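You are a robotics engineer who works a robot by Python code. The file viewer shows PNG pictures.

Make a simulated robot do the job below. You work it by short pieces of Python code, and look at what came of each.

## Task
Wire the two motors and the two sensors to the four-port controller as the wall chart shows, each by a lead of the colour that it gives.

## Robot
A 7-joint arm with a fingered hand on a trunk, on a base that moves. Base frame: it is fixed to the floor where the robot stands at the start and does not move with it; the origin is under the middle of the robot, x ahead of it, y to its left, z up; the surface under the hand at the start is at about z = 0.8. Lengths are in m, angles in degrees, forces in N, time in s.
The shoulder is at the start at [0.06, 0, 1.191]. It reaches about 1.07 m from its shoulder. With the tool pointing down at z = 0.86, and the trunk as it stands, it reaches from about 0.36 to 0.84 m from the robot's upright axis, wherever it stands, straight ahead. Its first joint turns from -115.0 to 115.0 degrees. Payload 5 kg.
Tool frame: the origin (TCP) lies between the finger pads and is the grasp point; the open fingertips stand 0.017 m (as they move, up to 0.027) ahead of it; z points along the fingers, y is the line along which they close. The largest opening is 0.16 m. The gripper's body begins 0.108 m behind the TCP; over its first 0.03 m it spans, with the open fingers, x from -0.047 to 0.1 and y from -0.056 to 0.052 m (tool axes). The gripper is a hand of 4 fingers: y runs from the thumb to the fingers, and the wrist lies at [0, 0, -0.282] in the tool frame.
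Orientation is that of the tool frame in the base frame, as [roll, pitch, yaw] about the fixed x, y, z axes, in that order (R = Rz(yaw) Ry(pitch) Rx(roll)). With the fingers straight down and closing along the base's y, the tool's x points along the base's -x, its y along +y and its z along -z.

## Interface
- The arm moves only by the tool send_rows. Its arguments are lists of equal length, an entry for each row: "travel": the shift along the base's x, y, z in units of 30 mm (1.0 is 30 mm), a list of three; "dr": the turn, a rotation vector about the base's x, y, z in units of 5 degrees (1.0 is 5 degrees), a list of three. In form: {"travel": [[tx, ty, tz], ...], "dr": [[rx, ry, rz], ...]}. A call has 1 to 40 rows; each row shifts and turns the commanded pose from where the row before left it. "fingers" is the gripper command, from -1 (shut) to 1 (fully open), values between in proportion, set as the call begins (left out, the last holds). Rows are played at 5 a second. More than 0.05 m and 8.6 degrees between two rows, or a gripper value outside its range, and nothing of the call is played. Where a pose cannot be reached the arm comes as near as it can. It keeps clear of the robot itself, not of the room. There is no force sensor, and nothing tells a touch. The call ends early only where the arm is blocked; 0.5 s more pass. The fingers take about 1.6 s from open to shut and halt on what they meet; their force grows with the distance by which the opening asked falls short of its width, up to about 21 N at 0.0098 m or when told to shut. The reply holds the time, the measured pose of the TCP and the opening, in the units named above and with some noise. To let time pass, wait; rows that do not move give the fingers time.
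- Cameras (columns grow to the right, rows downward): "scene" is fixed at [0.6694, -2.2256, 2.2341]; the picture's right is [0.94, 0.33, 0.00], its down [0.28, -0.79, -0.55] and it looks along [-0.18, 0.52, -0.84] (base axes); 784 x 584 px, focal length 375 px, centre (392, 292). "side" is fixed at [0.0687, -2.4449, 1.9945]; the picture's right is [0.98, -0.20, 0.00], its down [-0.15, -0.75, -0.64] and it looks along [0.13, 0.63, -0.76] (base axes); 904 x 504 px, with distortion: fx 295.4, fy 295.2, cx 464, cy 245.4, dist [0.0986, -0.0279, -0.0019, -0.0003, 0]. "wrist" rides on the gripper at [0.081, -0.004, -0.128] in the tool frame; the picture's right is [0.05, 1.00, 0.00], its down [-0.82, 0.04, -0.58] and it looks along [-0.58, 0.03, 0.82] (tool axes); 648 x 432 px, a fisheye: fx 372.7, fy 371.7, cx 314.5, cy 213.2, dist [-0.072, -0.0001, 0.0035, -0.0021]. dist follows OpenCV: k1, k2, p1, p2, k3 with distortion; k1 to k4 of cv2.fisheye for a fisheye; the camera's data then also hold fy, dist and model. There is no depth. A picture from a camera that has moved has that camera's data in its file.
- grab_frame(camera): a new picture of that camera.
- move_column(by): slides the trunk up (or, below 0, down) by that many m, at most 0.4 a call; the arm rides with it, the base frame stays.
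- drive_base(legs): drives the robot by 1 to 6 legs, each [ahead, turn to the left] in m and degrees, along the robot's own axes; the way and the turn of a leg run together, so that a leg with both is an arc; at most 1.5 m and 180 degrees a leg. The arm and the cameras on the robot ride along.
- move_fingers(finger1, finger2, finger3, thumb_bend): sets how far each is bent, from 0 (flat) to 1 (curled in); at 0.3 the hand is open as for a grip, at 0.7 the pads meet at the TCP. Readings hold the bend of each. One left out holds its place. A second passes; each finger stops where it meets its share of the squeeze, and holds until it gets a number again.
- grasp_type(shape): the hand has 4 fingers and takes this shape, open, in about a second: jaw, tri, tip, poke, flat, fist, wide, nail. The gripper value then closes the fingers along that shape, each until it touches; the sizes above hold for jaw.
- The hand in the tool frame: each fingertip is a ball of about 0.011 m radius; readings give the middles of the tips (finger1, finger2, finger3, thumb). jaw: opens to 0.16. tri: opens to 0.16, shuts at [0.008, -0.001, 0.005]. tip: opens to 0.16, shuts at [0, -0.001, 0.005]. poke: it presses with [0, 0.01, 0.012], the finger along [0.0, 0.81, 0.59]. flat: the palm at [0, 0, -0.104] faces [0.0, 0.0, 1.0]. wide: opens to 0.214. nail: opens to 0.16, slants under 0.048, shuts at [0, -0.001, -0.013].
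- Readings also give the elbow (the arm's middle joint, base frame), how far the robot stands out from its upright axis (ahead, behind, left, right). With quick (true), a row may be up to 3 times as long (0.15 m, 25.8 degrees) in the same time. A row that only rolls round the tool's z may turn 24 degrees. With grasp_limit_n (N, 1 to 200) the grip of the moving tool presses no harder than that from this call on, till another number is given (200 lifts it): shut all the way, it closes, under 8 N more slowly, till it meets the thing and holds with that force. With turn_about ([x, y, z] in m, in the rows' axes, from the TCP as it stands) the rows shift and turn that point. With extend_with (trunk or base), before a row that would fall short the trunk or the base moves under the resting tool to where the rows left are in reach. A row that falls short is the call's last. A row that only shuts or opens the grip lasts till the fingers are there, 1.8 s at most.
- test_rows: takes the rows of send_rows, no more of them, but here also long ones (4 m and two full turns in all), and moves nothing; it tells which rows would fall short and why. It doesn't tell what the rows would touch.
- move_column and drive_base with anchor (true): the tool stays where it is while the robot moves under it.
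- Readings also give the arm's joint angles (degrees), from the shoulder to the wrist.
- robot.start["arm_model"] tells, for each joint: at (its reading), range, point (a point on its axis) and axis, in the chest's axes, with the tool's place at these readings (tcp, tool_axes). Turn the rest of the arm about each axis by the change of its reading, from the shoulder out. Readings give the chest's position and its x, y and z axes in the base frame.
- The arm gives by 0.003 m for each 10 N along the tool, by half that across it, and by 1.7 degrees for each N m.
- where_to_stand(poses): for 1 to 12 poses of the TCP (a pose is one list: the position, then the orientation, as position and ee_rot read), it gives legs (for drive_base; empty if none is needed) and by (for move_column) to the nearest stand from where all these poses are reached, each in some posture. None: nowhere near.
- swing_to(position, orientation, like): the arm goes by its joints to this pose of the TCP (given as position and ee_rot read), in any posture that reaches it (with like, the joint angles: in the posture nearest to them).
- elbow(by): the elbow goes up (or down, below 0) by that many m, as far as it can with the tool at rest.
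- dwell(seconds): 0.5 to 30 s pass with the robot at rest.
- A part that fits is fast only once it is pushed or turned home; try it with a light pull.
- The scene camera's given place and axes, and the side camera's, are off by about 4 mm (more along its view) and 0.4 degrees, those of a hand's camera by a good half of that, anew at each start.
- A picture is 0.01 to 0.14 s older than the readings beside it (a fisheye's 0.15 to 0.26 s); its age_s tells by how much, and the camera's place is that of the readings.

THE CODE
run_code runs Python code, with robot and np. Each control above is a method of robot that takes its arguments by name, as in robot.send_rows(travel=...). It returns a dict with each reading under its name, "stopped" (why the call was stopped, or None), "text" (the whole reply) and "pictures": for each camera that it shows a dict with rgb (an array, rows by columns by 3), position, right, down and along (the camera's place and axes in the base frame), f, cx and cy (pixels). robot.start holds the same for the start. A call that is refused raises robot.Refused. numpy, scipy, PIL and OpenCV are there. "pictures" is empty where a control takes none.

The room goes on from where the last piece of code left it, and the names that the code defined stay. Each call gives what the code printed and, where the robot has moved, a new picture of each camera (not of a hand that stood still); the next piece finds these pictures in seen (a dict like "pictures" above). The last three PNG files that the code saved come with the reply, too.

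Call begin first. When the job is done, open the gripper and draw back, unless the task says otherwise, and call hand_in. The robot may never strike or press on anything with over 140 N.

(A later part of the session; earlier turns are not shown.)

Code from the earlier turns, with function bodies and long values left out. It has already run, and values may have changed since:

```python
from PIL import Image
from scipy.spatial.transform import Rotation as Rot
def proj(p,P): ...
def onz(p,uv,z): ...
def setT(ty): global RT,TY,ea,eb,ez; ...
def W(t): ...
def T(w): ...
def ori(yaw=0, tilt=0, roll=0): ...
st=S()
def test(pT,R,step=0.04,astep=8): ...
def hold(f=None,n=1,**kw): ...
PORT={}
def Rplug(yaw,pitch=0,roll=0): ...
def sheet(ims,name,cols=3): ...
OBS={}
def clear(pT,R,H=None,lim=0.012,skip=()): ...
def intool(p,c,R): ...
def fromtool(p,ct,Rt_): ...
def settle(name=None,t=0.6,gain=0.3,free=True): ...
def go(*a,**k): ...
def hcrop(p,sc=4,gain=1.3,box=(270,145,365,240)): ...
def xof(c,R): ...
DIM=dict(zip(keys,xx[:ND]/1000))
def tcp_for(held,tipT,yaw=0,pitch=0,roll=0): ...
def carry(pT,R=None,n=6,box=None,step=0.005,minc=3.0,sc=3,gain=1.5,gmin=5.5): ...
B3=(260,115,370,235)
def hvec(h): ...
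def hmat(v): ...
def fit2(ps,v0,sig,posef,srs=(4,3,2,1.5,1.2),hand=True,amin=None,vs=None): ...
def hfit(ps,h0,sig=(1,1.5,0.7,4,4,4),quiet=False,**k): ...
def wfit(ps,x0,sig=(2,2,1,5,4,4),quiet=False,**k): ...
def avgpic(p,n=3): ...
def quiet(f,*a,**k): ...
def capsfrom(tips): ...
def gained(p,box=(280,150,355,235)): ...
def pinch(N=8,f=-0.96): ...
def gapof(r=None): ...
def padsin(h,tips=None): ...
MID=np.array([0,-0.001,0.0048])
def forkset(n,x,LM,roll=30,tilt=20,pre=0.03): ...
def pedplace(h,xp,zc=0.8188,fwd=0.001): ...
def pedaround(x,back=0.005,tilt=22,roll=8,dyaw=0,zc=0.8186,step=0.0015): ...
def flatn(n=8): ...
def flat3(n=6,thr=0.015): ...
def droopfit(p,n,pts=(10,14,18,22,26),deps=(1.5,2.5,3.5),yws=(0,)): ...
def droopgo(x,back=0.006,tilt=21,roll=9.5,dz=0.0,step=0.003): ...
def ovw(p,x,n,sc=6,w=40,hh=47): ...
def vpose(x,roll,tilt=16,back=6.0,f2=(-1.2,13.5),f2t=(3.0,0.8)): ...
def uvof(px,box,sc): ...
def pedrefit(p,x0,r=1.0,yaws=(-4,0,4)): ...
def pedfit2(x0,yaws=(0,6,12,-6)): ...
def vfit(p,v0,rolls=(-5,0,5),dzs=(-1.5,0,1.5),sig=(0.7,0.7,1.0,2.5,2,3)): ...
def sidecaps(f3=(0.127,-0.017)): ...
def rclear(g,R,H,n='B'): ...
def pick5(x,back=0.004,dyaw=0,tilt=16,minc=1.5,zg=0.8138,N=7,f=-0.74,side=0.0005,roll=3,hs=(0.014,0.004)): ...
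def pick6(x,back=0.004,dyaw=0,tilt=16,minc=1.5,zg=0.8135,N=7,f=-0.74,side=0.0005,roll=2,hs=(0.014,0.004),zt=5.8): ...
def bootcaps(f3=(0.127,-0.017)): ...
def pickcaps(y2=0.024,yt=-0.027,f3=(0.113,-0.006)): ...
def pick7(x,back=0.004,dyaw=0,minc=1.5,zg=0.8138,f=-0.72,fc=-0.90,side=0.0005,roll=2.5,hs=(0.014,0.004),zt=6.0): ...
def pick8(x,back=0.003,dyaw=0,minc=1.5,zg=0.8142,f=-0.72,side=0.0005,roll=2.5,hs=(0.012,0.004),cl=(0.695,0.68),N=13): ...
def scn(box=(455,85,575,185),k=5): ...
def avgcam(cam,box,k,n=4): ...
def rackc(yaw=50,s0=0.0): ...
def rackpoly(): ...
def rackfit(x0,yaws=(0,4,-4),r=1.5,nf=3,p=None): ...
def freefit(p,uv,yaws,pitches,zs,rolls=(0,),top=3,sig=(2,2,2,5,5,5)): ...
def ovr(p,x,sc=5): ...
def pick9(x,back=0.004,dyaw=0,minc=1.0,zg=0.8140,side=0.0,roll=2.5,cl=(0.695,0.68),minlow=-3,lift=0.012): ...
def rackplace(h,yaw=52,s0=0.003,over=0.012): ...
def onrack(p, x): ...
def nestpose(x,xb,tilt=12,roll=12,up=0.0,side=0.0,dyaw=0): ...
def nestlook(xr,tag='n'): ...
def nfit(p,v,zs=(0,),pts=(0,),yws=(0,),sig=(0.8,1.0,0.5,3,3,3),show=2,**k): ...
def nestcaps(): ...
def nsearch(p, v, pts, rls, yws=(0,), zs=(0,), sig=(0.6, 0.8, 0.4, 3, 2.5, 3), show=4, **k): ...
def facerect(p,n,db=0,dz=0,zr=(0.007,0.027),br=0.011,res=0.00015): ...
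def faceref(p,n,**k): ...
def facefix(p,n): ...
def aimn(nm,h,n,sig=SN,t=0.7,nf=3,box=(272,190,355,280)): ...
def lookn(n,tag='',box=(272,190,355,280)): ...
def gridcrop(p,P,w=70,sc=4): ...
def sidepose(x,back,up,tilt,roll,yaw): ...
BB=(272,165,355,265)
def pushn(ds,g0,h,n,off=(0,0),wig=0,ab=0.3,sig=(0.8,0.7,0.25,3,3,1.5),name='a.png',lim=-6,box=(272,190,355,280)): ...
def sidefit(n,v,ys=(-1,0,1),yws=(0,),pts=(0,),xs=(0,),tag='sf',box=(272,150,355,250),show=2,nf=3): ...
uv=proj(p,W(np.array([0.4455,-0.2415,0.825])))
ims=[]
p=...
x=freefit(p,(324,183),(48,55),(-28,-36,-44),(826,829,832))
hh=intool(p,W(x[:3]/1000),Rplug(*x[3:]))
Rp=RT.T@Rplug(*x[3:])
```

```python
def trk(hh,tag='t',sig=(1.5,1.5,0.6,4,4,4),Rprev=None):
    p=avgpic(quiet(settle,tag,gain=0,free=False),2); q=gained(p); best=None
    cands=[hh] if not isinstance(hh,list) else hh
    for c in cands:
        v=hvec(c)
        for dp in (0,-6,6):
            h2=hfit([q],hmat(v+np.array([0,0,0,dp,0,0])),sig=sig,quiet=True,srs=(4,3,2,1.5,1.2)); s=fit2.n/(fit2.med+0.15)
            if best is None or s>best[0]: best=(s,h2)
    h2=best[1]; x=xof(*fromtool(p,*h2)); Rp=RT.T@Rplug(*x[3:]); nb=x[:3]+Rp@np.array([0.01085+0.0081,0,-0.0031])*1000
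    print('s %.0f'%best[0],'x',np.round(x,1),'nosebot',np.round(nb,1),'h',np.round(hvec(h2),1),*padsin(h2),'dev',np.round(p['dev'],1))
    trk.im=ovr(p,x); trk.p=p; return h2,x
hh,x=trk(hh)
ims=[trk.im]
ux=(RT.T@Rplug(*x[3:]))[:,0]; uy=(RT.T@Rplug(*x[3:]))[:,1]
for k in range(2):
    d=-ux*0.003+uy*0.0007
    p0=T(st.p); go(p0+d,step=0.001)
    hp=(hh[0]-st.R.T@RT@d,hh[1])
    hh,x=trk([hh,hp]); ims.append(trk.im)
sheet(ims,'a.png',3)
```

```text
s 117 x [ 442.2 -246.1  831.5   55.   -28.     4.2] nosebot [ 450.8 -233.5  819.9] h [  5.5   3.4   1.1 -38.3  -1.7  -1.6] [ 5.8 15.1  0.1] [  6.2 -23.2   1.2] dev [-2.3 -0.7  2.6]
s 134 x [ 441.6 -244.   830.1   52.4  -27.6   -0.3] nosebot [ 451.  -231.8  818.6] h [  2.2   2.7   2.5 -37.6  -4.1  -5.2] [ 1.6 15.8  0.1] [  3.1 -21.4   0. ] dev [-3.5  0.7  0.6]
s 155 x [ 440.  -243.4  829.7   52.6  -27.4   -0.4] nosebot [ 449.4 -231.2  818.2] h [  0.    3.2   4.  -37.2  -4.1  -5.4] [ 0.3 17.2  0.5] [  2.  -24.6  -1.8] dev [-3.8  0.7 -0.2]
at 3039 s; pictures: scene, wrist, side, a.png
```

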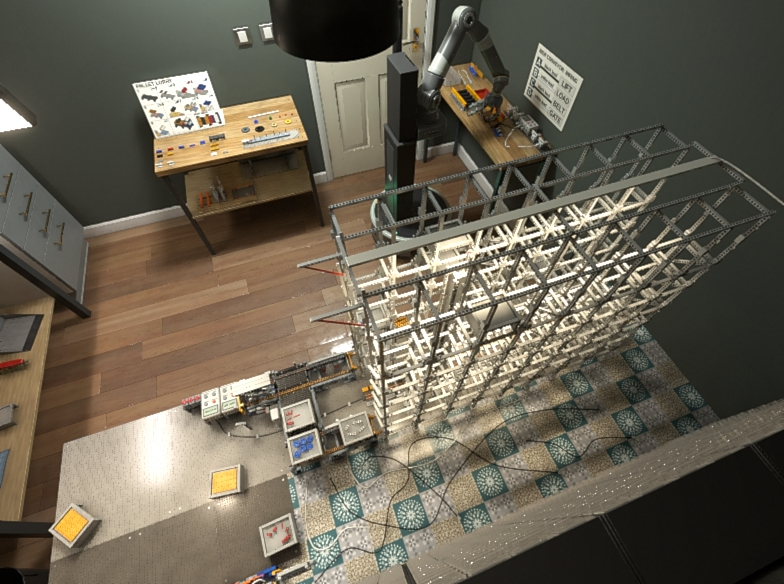

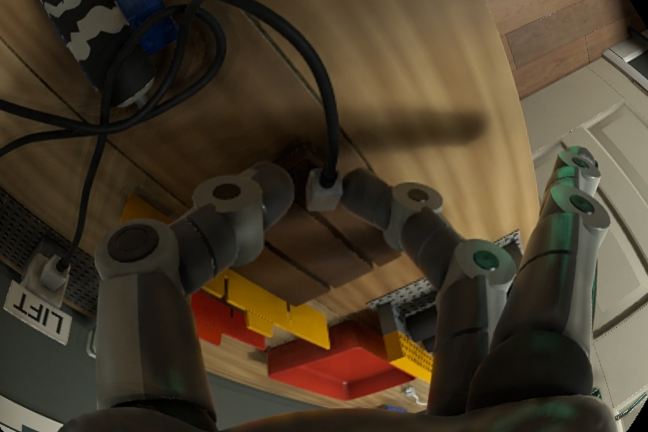

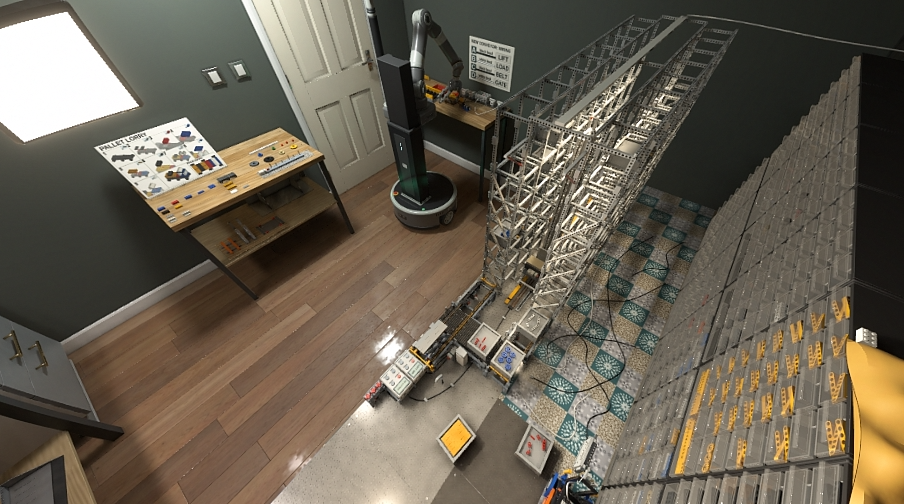

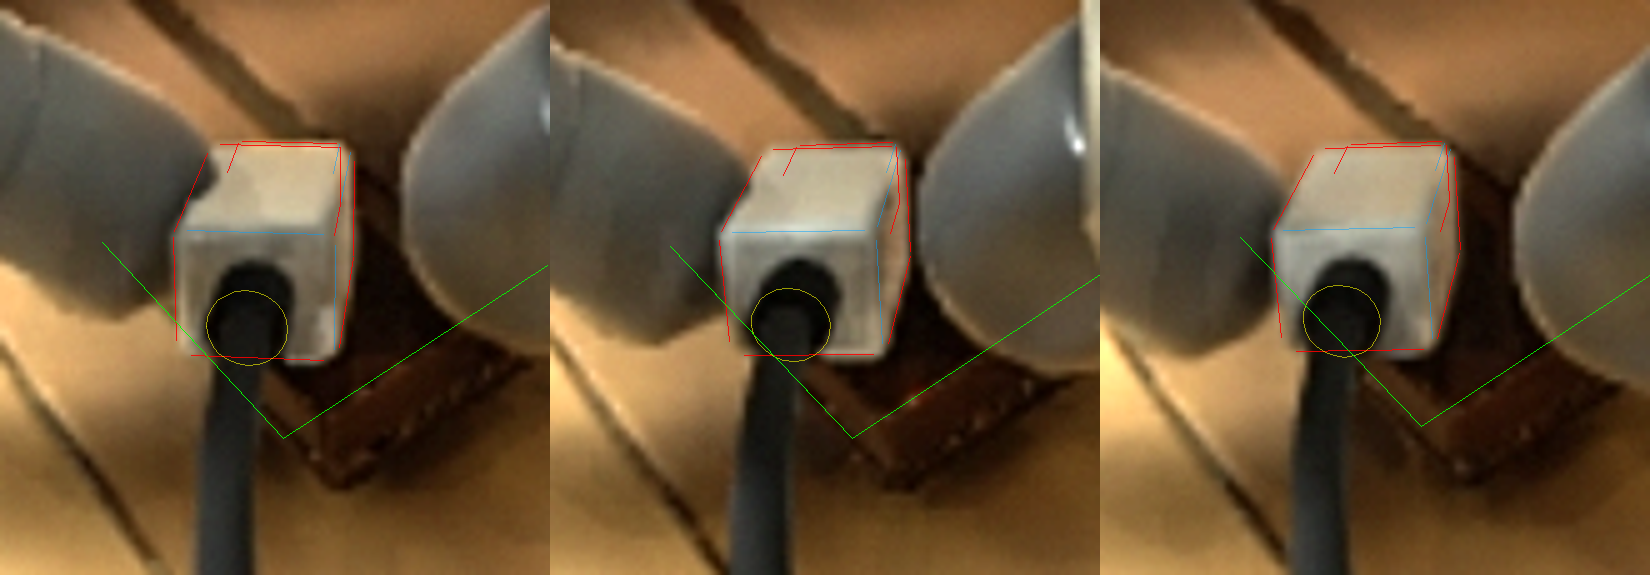

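```python
print(list(OBS.keys()))
def relpose(x,back,up,tilt,roll,side=0.0,dyaw=0):
    Rp=Rplug(x[3],x[4]); Rh=Rp@RT.T@ori(dyaw,tilt,roll); c=T(W(np.array(x[:3])/1000)+Rp@np.array([-back,side,up])); return c-T(Rh@MID),Rh
g1,R1=relpose(x,0.001,0.0,12,4,side=-0.002)
print(g1,T(st.p),clear(g1,R1,capsfrom(st.last['fingertips'])))
print(test(g1,R1))
```

```text
['table', 'wall', 'sidewall', 'plate', 'ctrl', 'buttons', 'BELT', 'BELTlab', 'BELTbody', 'LIFT', 'LIFTlab', 'LIFTbody', 'GATE', 'GATElab', 'GATEbody', 'LOAD', 'LOADlab', 'LOADbody', 'red', 'redtab', 'yel', 'yeltab', 'pallet', 'roller', 'tray', 'conv', 'clearbox', 'blue', 'axle', 'cradle', 'plA', 'btA', 'plLIFT', 'btLIFT', 'plB', 'btB', 'plLOAD', 'btLOAD', 'plC', 'btC']
[ 0.44131093 -0.24391506  0.83484367] [ 0.44640509 -0.24685482  0.83351178] {'f2/pallet': 9.2, 'th/pallet': 4.1}
every row is in reach
fingertips at the last pose, as now bent (base frame): [[0.376, 0.063, 0.859], [0.472, 0.088, 0.83], [0.368, 0.122, 0.849], [0.514, 0.089, 0.83]]
at 3039 s; pictures: scene, wrist, side
```

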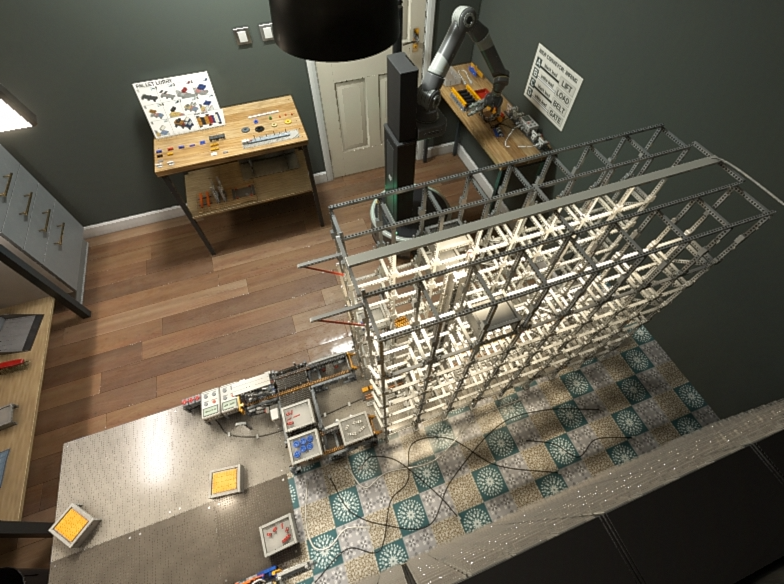

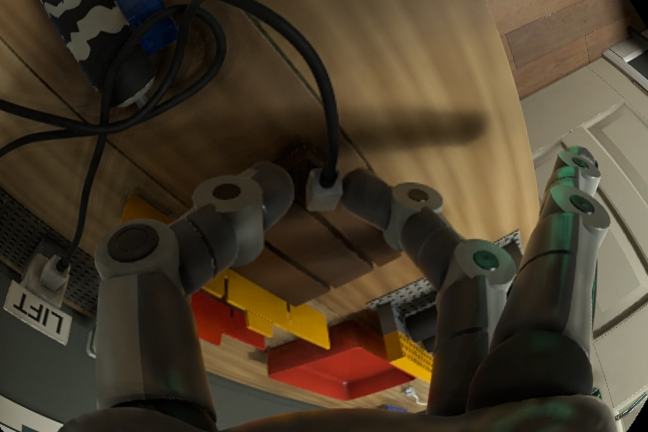

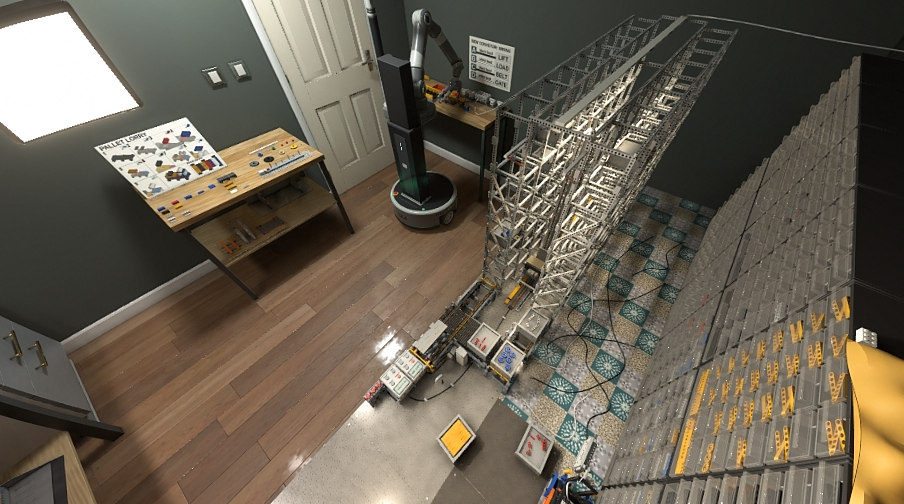

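```python
PV=[trk.p]; Ra=st.R.copy(); f2=np.array([0,0.0185,0.005]); c2=st.p+Ra@f2
rv=Rot.from_matrix(R1@Ra.T).as_rotvec(); ims=[]; xw=x.copy()
for k in (1,2,3):
    Rk=Rot.from_rotvec(rv*k/3).as_matrix()@Ra
    Rold=st.R.copy(); pold=st.p.copy()
    go(T(c2-Rk@f2),Rk,step=0.001,astep=1.5)
    # predicted in-hand pose
    hp=(Rk.T@(pold+Rold@hh[0]-st.p),Rk.T@Rold@hh[1])
    hh,x=trk([hp]); ims.append(trk.im); PV.append(trk.p)
sheet(ims,'a.png',3)
```

```text
s 148 x [ 441.6 -241.8  831.7   54.9  -28.4   -0.4] nosebot [ 450.3 -229.4  820. ] h [ -1.8   3.1   3.6 -30.   -0.9  -6. ] [-0.7 17.8 -0.9] [ -1.  -24.9  -3.4] dev [-3.4  1.1  1.1]
s 147 x [ 442.4 -241.4  831.9   56.6  -29.4   -0.3] nosebot [ 450.7 -228.9  819.9] h [ -2.7   3.3   3.  -22.8   2.   -6.6] [-0.8 17.7 -1.6] [ -3.  -24.9  -4.4] dev [-3.   0.8  0.8]
s 144 x [ 443.9 -239.8  830.8   56.   -29.7    0.6] nosebot [ 452.2 -227.4  818.7] h [ -4.    3.6   2.6 -14.8   2.7  -4.7] [-2.2 17.5 -2.7] [ -4.6 -25.1  -4. ] dev [-2.1  1.2 -0.1]
at 3046 s; pictures: scene, wrist, side, a.png
```

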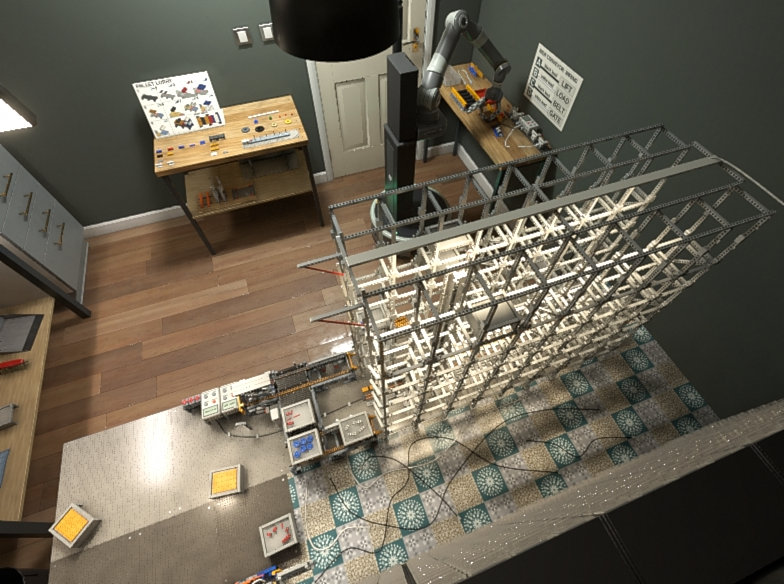

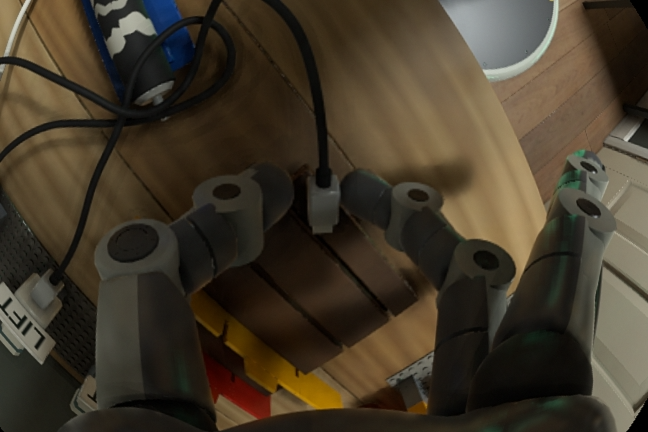

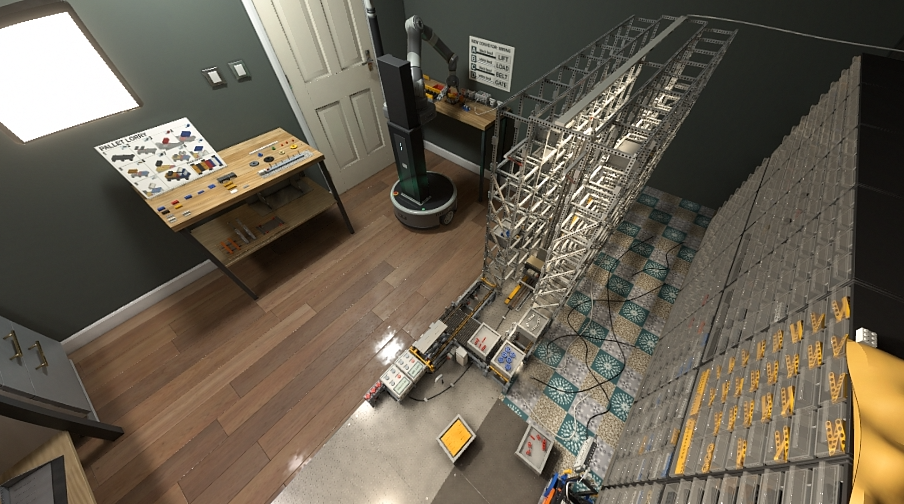

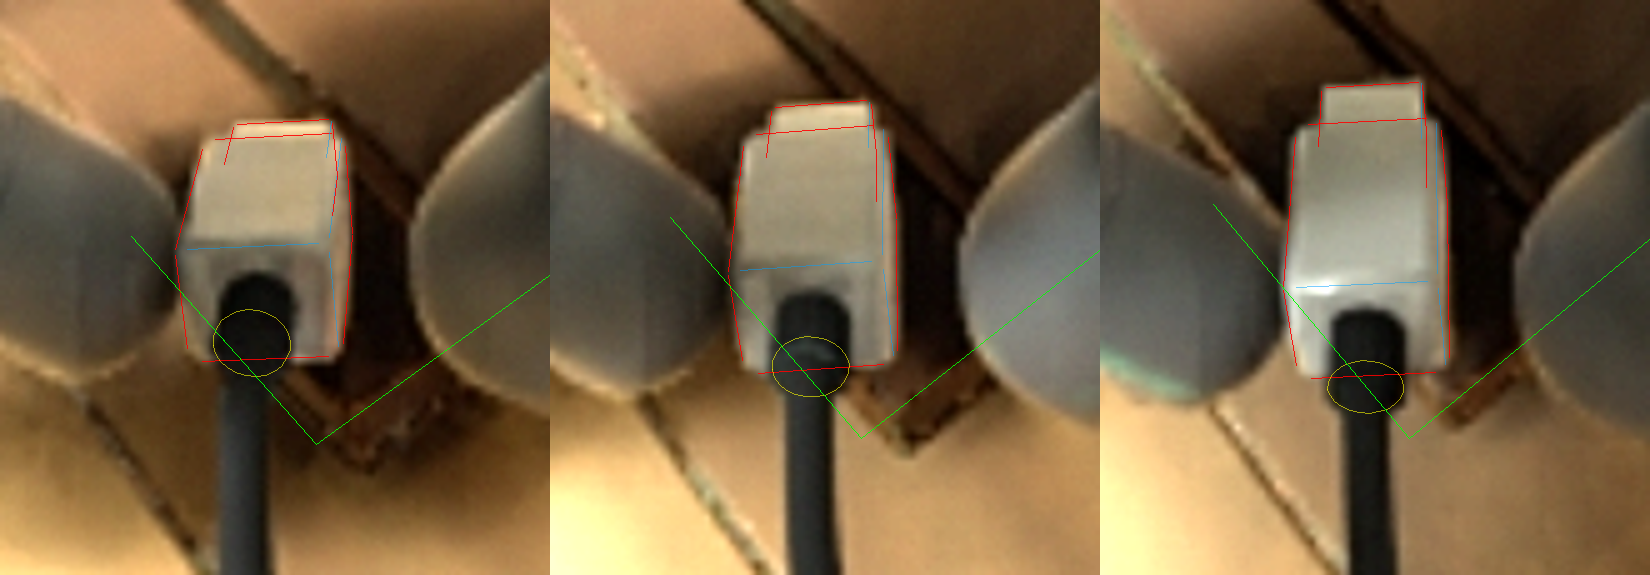

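```python
def slide(p,x,znose=814.5):
    Rp=RT.T@Rplug(*x[3:]); dz=(Rp@np.array([0.01085+0.0081,0,-0.0031]))[2]*1000
    c=T(onz(p,proj(p,W(np.array(x[:3])/1000)),(znose-dz)/1000))*1000; return np.r_[c,x[3:]]
XS=[[440.,-243.4,829.7,52.6,-27.4,-0.4],[441.6,-241.8,831.7,54.9,-28.4,-0.4],[442.4,-241.4,831.9,56.6,-29.4,-0.3],[443.9,-239.8,830.8,56.,-29.7,0.6]]
for p_,x_ in zip(PV,XS):
    xs=slide(p_,np.array(x_)); xf=wfit([gained(p_)],xs,sig=(1.5,1.5,0.1,4,4,4),quiet=True,srs=(2.5,2,1.5,1.2)); print(np.round(xs,1),np.round(xf,1),fit2.n,round(fit2.med,2))
xm=wfit([gained(q) for q in PV],[443,-240,828,55,-28.5,0],sig=(3,3,4,4,4,4),srs=(4,3,2,1.5,1.2)); print(xm)
# rays
A=[];b=[]
for p_,x_ in zip(PV,XS):
    o=T(p_['position']); d=np.array(x_[:3])/1000-o; d/=np.linalg.norm(d); M=np.eye(3)-np.outer(d,d); A.append(M); b.append(M@o)
print(np.linalg.lstsq(np.vstack(A),np.concatenate(b),rcond=None)[0]*1000)
```

```text
[ 441.4 -240.3  826.    52.6  -27.4   -0.4] [ 441.6 -240.2  826.    52.3  -26.5   -3.5] 45 0.28
[ 443.1 -238.3  826.2   54.9  -28.4   -0.4] [ 443.3 -238.2  826.3   54.7  -27.2   -4.2] 44 0.24
[ 443.4 -238.9  826.5   56.6  -29.4   -0.3] [ 443.6 -238.7  826.5   56.4  -28.    -3.8] 42 0.21
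[ 444.4 -238.4  826.6   56.   -29.7    0.6] [ 444.5 -238.3  826.6   55.6  -28.5   -1.5] 47 0.14
world abz,yaw,pitch,roll [ 443.44 -238.44  826.27   55.09  -27.28   -1.88] sd [0.12 0.24 0.41 0.35 0.39 1.01] n 120 med 0.3
[ 443.43714542 -238.43621578  826.27435894   55.09080659  -27.28055841   -1.87916958]
[ 444.33004883 -236.09364086  821.2151384 ]
at 3046 s; pictures: none, as the robot has not moved
```

```python
def trk2(xr,tag='t'):
    p=avgpic(quiet(settle,tag,gain=0,free=False),3); q=gained(p); best=None
    for da in (0,-1.5,1.5):
      for db in (0,-1.5,1.5):
        xf=wfit([q],np.array(xr)+[da,db,0,0,0,0],sig=(1.5,1.5,0.1,3,3,3),quiet=True,srs=(3,2,1.5,1.2)); s=fit2.n/(fit2.med+0.15)
        if best is None or s>best[0]: best=(s,xf)
    xf=best[1]; hh=intool(p,W(xf[:3]/1000),Rplug(*xf[3:])); mid=hh[1].T@(MID-hh[0])*1000
    print('s %.0f'%best[0],np.round(xf,1),'h',np.round(hvec(hh),1),'mid',np.round(mid,1),'pads',*padsin(hh),'dev',np.round(p['dev'],1)); trk2.im=ovr(p,xf); trk2.p=p; return xf,hh,mid
x,hh,mid=trk2([444.5,-238.3,826.6,55.6,-28.5,-1.5]); ims=[trk2.im]
d=(RT.T@Rplug(*x[3:]))@(np.array([-7.2,mid[1]+1.0,1.5])-mid)/1000; print(d*1000)
go(T(st.p)+d,step=0.001)
x,hh,mid=trk2(x); ims.append(trk2.im); sheet(ims,'a.png',2)
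```

```text
s 159 [ 444.4 -238.4  826.6   55.4  -28.7   -1.9] h [ -6.6   3.8   6.4 -13.7   2.3  -6.9] mid [-7.  -4.5 -0.6] pads [-5.8 17.1  1.1] [ -7.9 -25.5  -1.9] dev [-2.2  1.1 -0.1]
[-0.43695404  1.24888025  1.9267103 ]
s 139 [ 442.5 -237.   826.6   55.2  -27.7   -3.3] h [ -6.6   3.6   8.6 -12.6   2.2  -8.2] mid [-7.4 -4.5  1.6] pads [-6.3 17.   3.7] [ -8.3 -25.5  -0.2] dev [-3.3  1.8  0.1]
at 3048 s; pictures: scene, wrist, side, a.png
```

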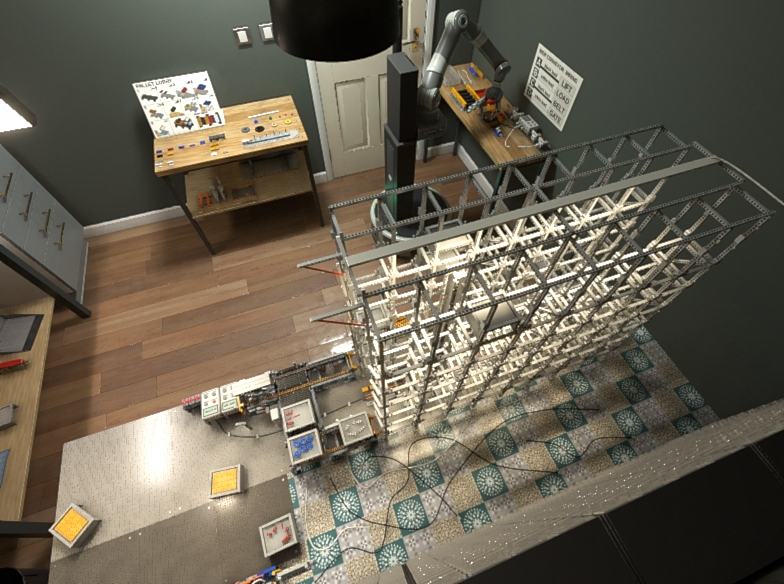

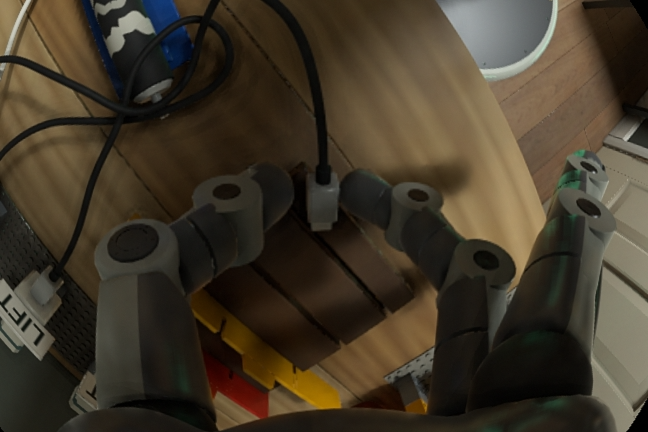

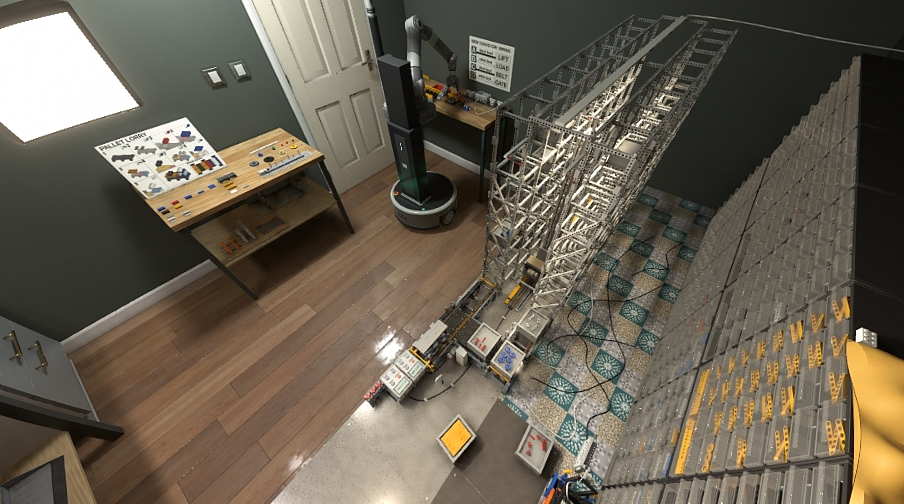

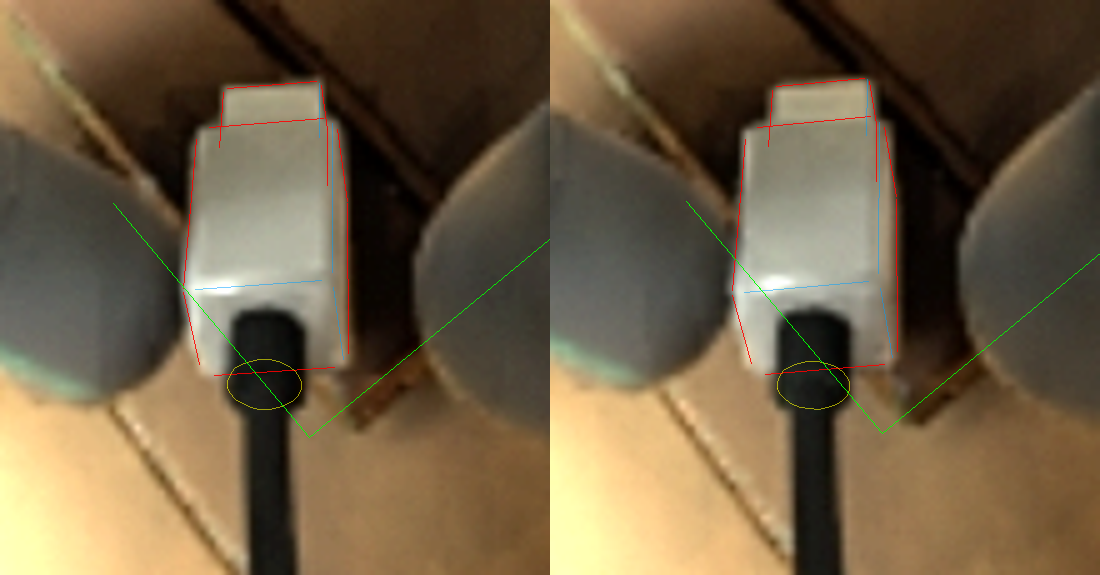

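```python
Rp=Rplug(*x[3:]); Ra=st.R.copy(); c2=st.p+Ra@f2
dR=Rp@Rot.from_euler('zx',[2.2,-3.0],degrees=True).as_matrix()@Rp.T
Rk=dR@Ra; c2n=c2+Rp@np.array([-0.0004,-0.0005,-0.0018])
go(T(c2n-Rk@f2),Rk,step=0.001,astep=1)
x,hh,mid=trk2(x); ims=[trk2.im]
sheet(ims,'a.png',1)
```

```text
s 152 [ 442.3 -238.4  826.6   56.7  -28.2   -1.8] h [ -6.4   3.7   7.5 -13.    1.7  -5. ] mid [-7.  -4.6  0.8] pads [-6.1 17.1  1.7] [ -7.6 -25.6   0.2] dev [-3.8  0.8  0. ]
at 3050 s; pictures: scene, wrist, side, a.png
```

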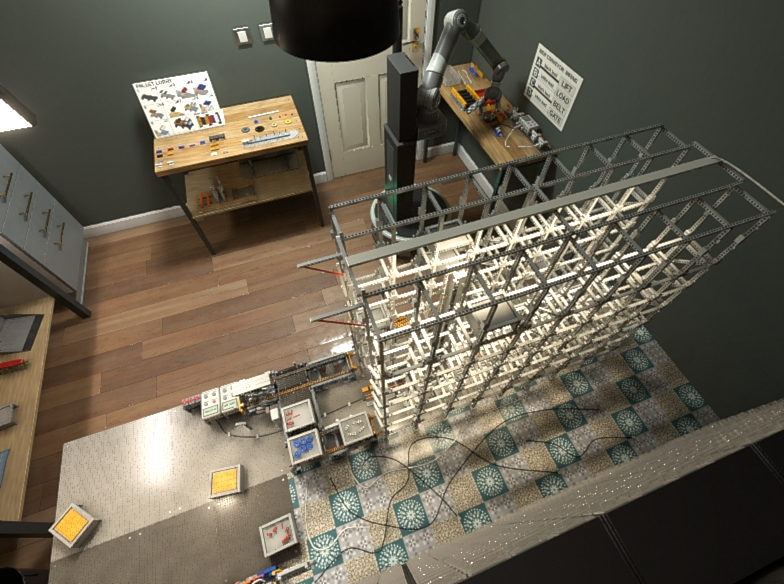

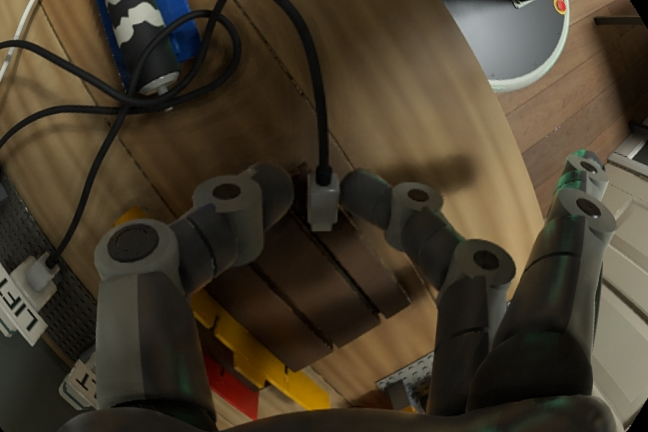

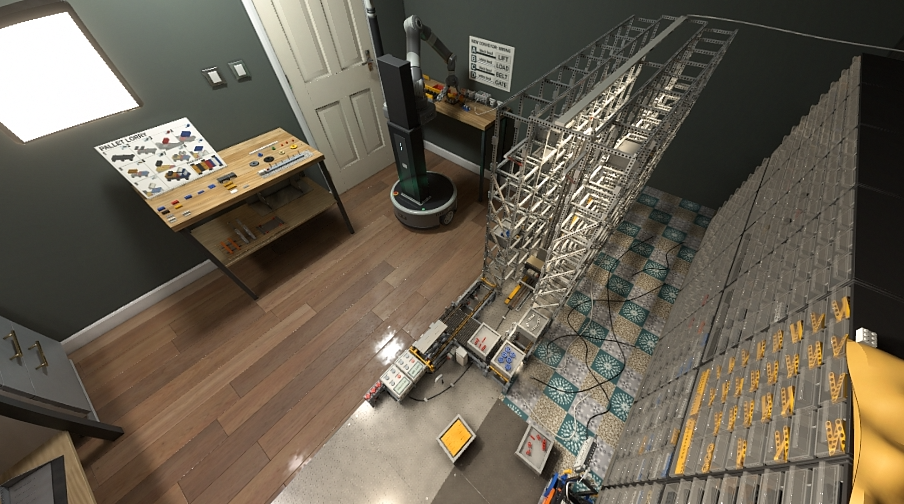

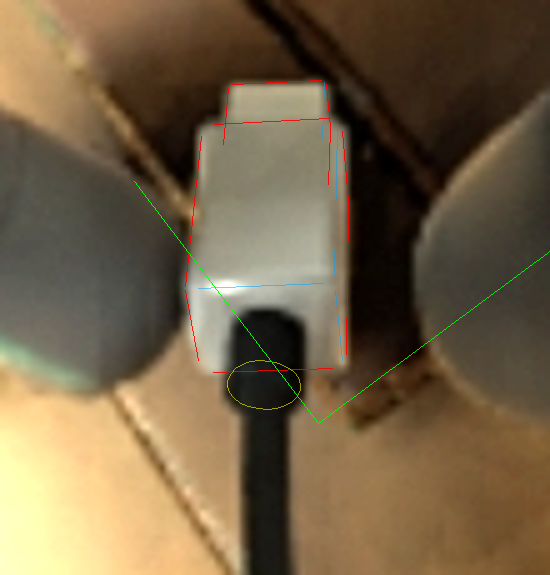

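```python
uy=(RT.T@Rplug(*x[3:]))[:,1]; uz=(RT.T@Rplug(*x[3:]))[:,2]
for f in (-0.785,-0.81):
    go(T(st.p)+uy*0.0014+uz*0.0003,step=0.001); hold(f,2,grasp_limit_n=200); print(gapof())
x,hh,mid=trk2(x); ims=[trk2.im]
pinch(9); print(gapof(),st.last['bend'])
h,x2=trk([hh,hmat([-6.4,-0.5,7.5,-13,0,-3])]); ims.append(trk.im)
sheet(ims,'a.png',2)
```

```text
14.7
13.5
s 151 [ 444.1 -238.5  826.6   55.6  -27.6   -2.8] h [ -6.6   0.7   7.  -12.3   0.8  -5.5] mid [-6.9 -1.7  0.6] pads [-6.6 16.8  1.3] [ -7.9 -20.7   0. ] dev [-2.4  0.4 -0.7]
w 0.01 bend [0.11, 0.68, 0.11, 0.67] tips [[0.0307, 0.1136, -0.0066], [-0.0008, 0.015, 0.0062], [-0.0299, 0.1145, -0.0067], [-0.0002, -0.0152, 0.0037]] None
w 0.1293 bend [0.02, 0.68, 0.14, 0.67] tips [[0.0302, 0.1244, -0.014], [-0.0008, 0.015, 0.0062], [-0.0299, 0.1092, -0.0017], [-0.0002, -0.0152, 0.0037]] None
6.2 [0.02, 0.68, 0.14, 0.67]
s 96 x [ 444.8 -238.3  826.8   54.9  -27.1   -7.6] nosebot [ 454.  -225.9  815.4] h [ -7.1   0.3   6.7 -11.7   0.2  -9.9] [-6.2 14.6  1.8] [ -7.4 -15.5  -1.2] dev [-2.4  0.4 -0.7]
at 3062 s; pictures: scene, wrist, side, a.png
```

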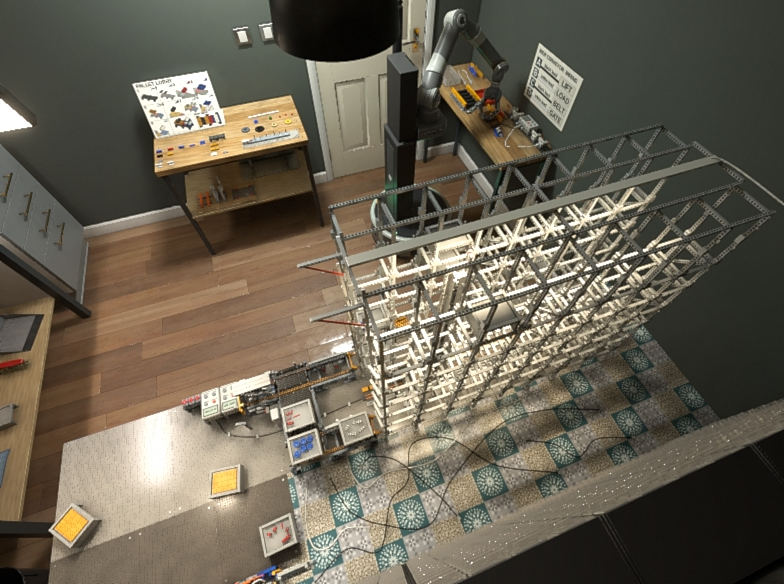

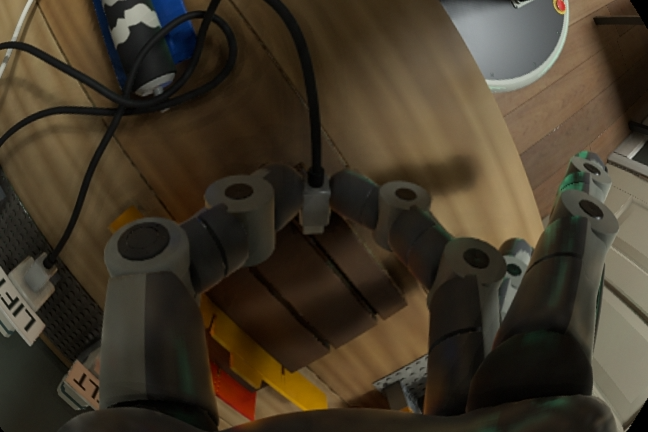

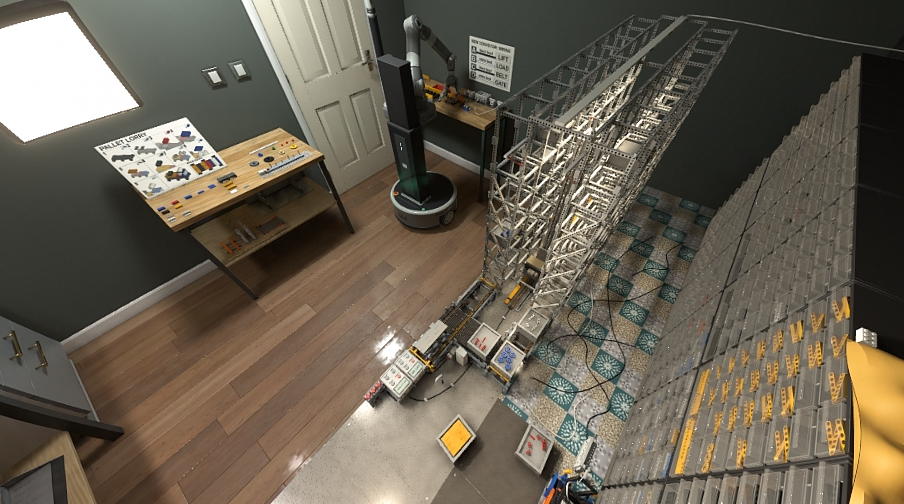

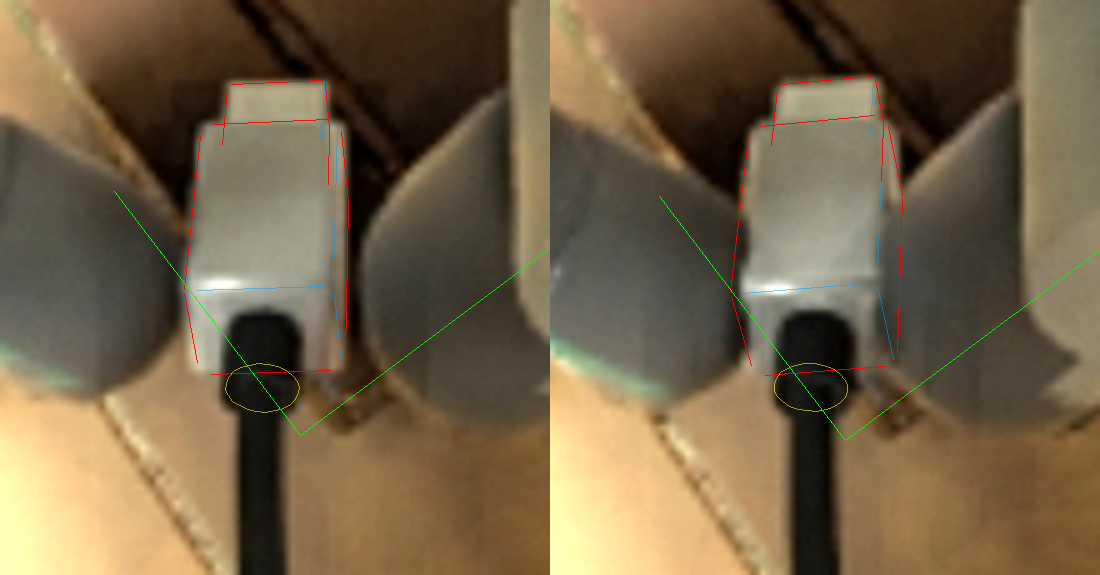

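```python
ims=carry(T(st.p)+[0,0,0.012],n=1,box=B3,minc=0,step=0.003)
h=hfit([gained(avgpic(quiet(settle,'g',gain=0),3))],hmat([-7.1,0.3,6.7,-11.7,0.2,-5]),sig=(1,1,0.3,3,2,2))
g0,R0b=tcp_for(h,PORT['BELT'])
Hc=capsfrom(st.last['fingertips'])
for d in (-12,-8,0,4,8): print(d,clear(g0+[d/1000,0,0],R0b,Hc,lim=0.01))
print(g0)
sheet(ims,'a.png')
```

```text
clear {'f2/pallet': 5.8, 'th/pallet': 4.4}
gaps [np.float64(6.2)] [-0.0008  0.015   0.0062] [-0.0002 -0.0152  0.0037]
hand xyz,pitch,yaw,roll [ -7.13   0.3    6.57 -11.02  -0.    -6.5 ] sd [0.22 0.07 0.29 0.4  0.29 1.3 ] n 32 med 0.23
-12 {'f2/red': -0.8, 'th/red': -4.7, 'f2/redtab': -2.8, 'th/pallet': 8.1}
-8 {'f2/red': 3.1, 'th/red': -0.9, 'f2/redtab': 1.1, 'th/pallet': 8.6}
0 {'th/red': 6.9, 'f2/redtab': 9.0}
4 {'th/BELT': 9.6}
8 {'f2/BELT': 7.1, 'th/BELT': 5.6, 'f2/BELTlab': 9.9, 'th/BELTlab': 8.9}
[ 0.5790708  -0.22271727  0.84091801]
at 3064 s; pictures: scene, wrist, side, a.png
```

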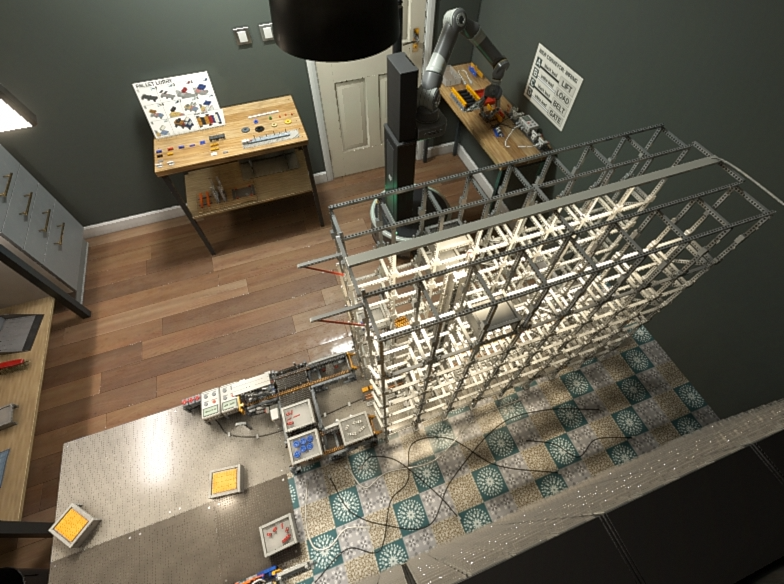

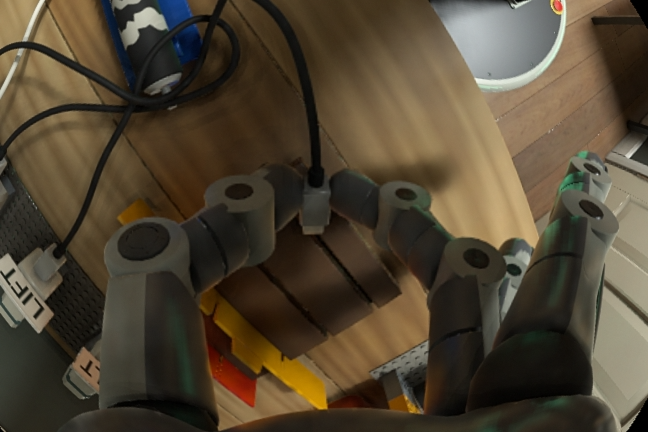

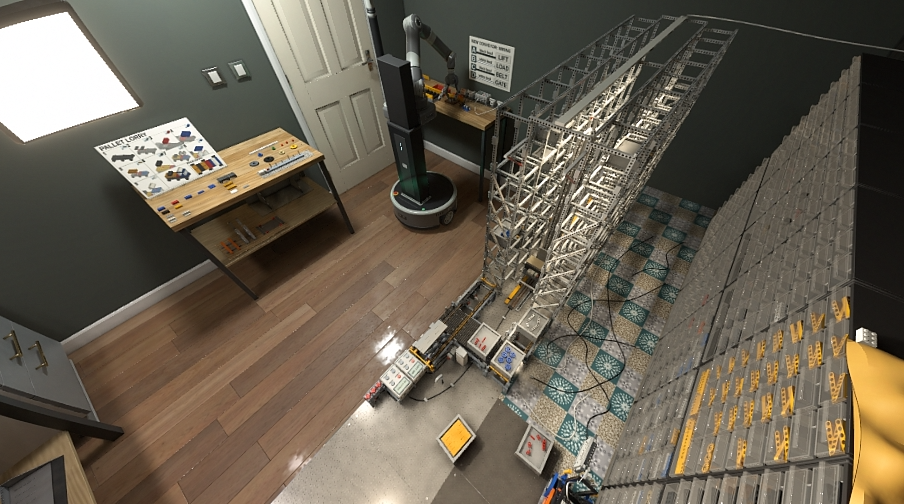

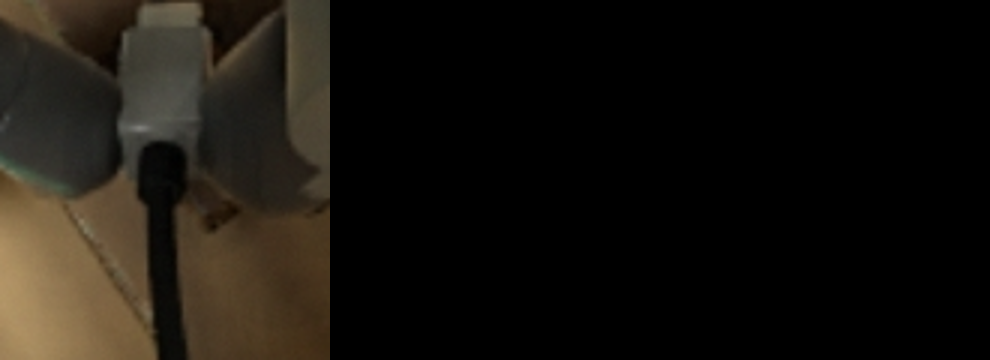

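```python
p0=T(st.p); Ra=st.R.copy()
Rm=Rot.from_rotvec(Rot.from_matrix(R0b@Ra.T).as_rotvec()*0.5).as_matrix()@Ra
ims=carry(np.array([0.475,-0.24,0.905]),Rm,n=3,box=BB,minc=2,gain=2.0)
if carry.ok: ims+=carry(np.array([0.570,-0.2235,0.915]),R0b,n=4,box=BB,minc=2,gain=2.0)
sheet(ims,'a.png',7)
p=avgpic(settle('g',gain=0),2); h=hfit([gained(p)],h,sig=(1,1,0.3,3,2,2))
Image.fromarray(gained(p)['rgb']).rotate(180).resize((1296,864)).save('b.png')
```

```text
gaps [np.float64(6.2), np.float64(6.2), np.float64(6.2)] [-0.0008  0.015   0.0062] [-0.0002 -0.0152  0.0037]
gaps [np.float64(6.2), np.float64(6.2), np.float64(6.2), np.float64(6.2)] [-0.0008  0.015   0.0062] [-0.0002 -0.0152  0.0037]
g T [ 0.5686 -0.2241  0.9152] dev [-2.9 -1.2  0.5] rot [-0.3  0.1 -0.2] f2 [-0.0008, 0.015, 0.0062] th [-0.0002, -0.0152, 0.0037] J [-41, 36, -48, 103, -121, -55, 79]
hand xyz,pitch,yaw,roll [ -7.15   0.37   6.58 -10.52   0.64  -7.65] sd [0.22 0.07 0.29 0.45 0.32 1.48] n 28 med 0.17
at 3075 s; pictures: scene, wrist, side, a.png, b.png
```

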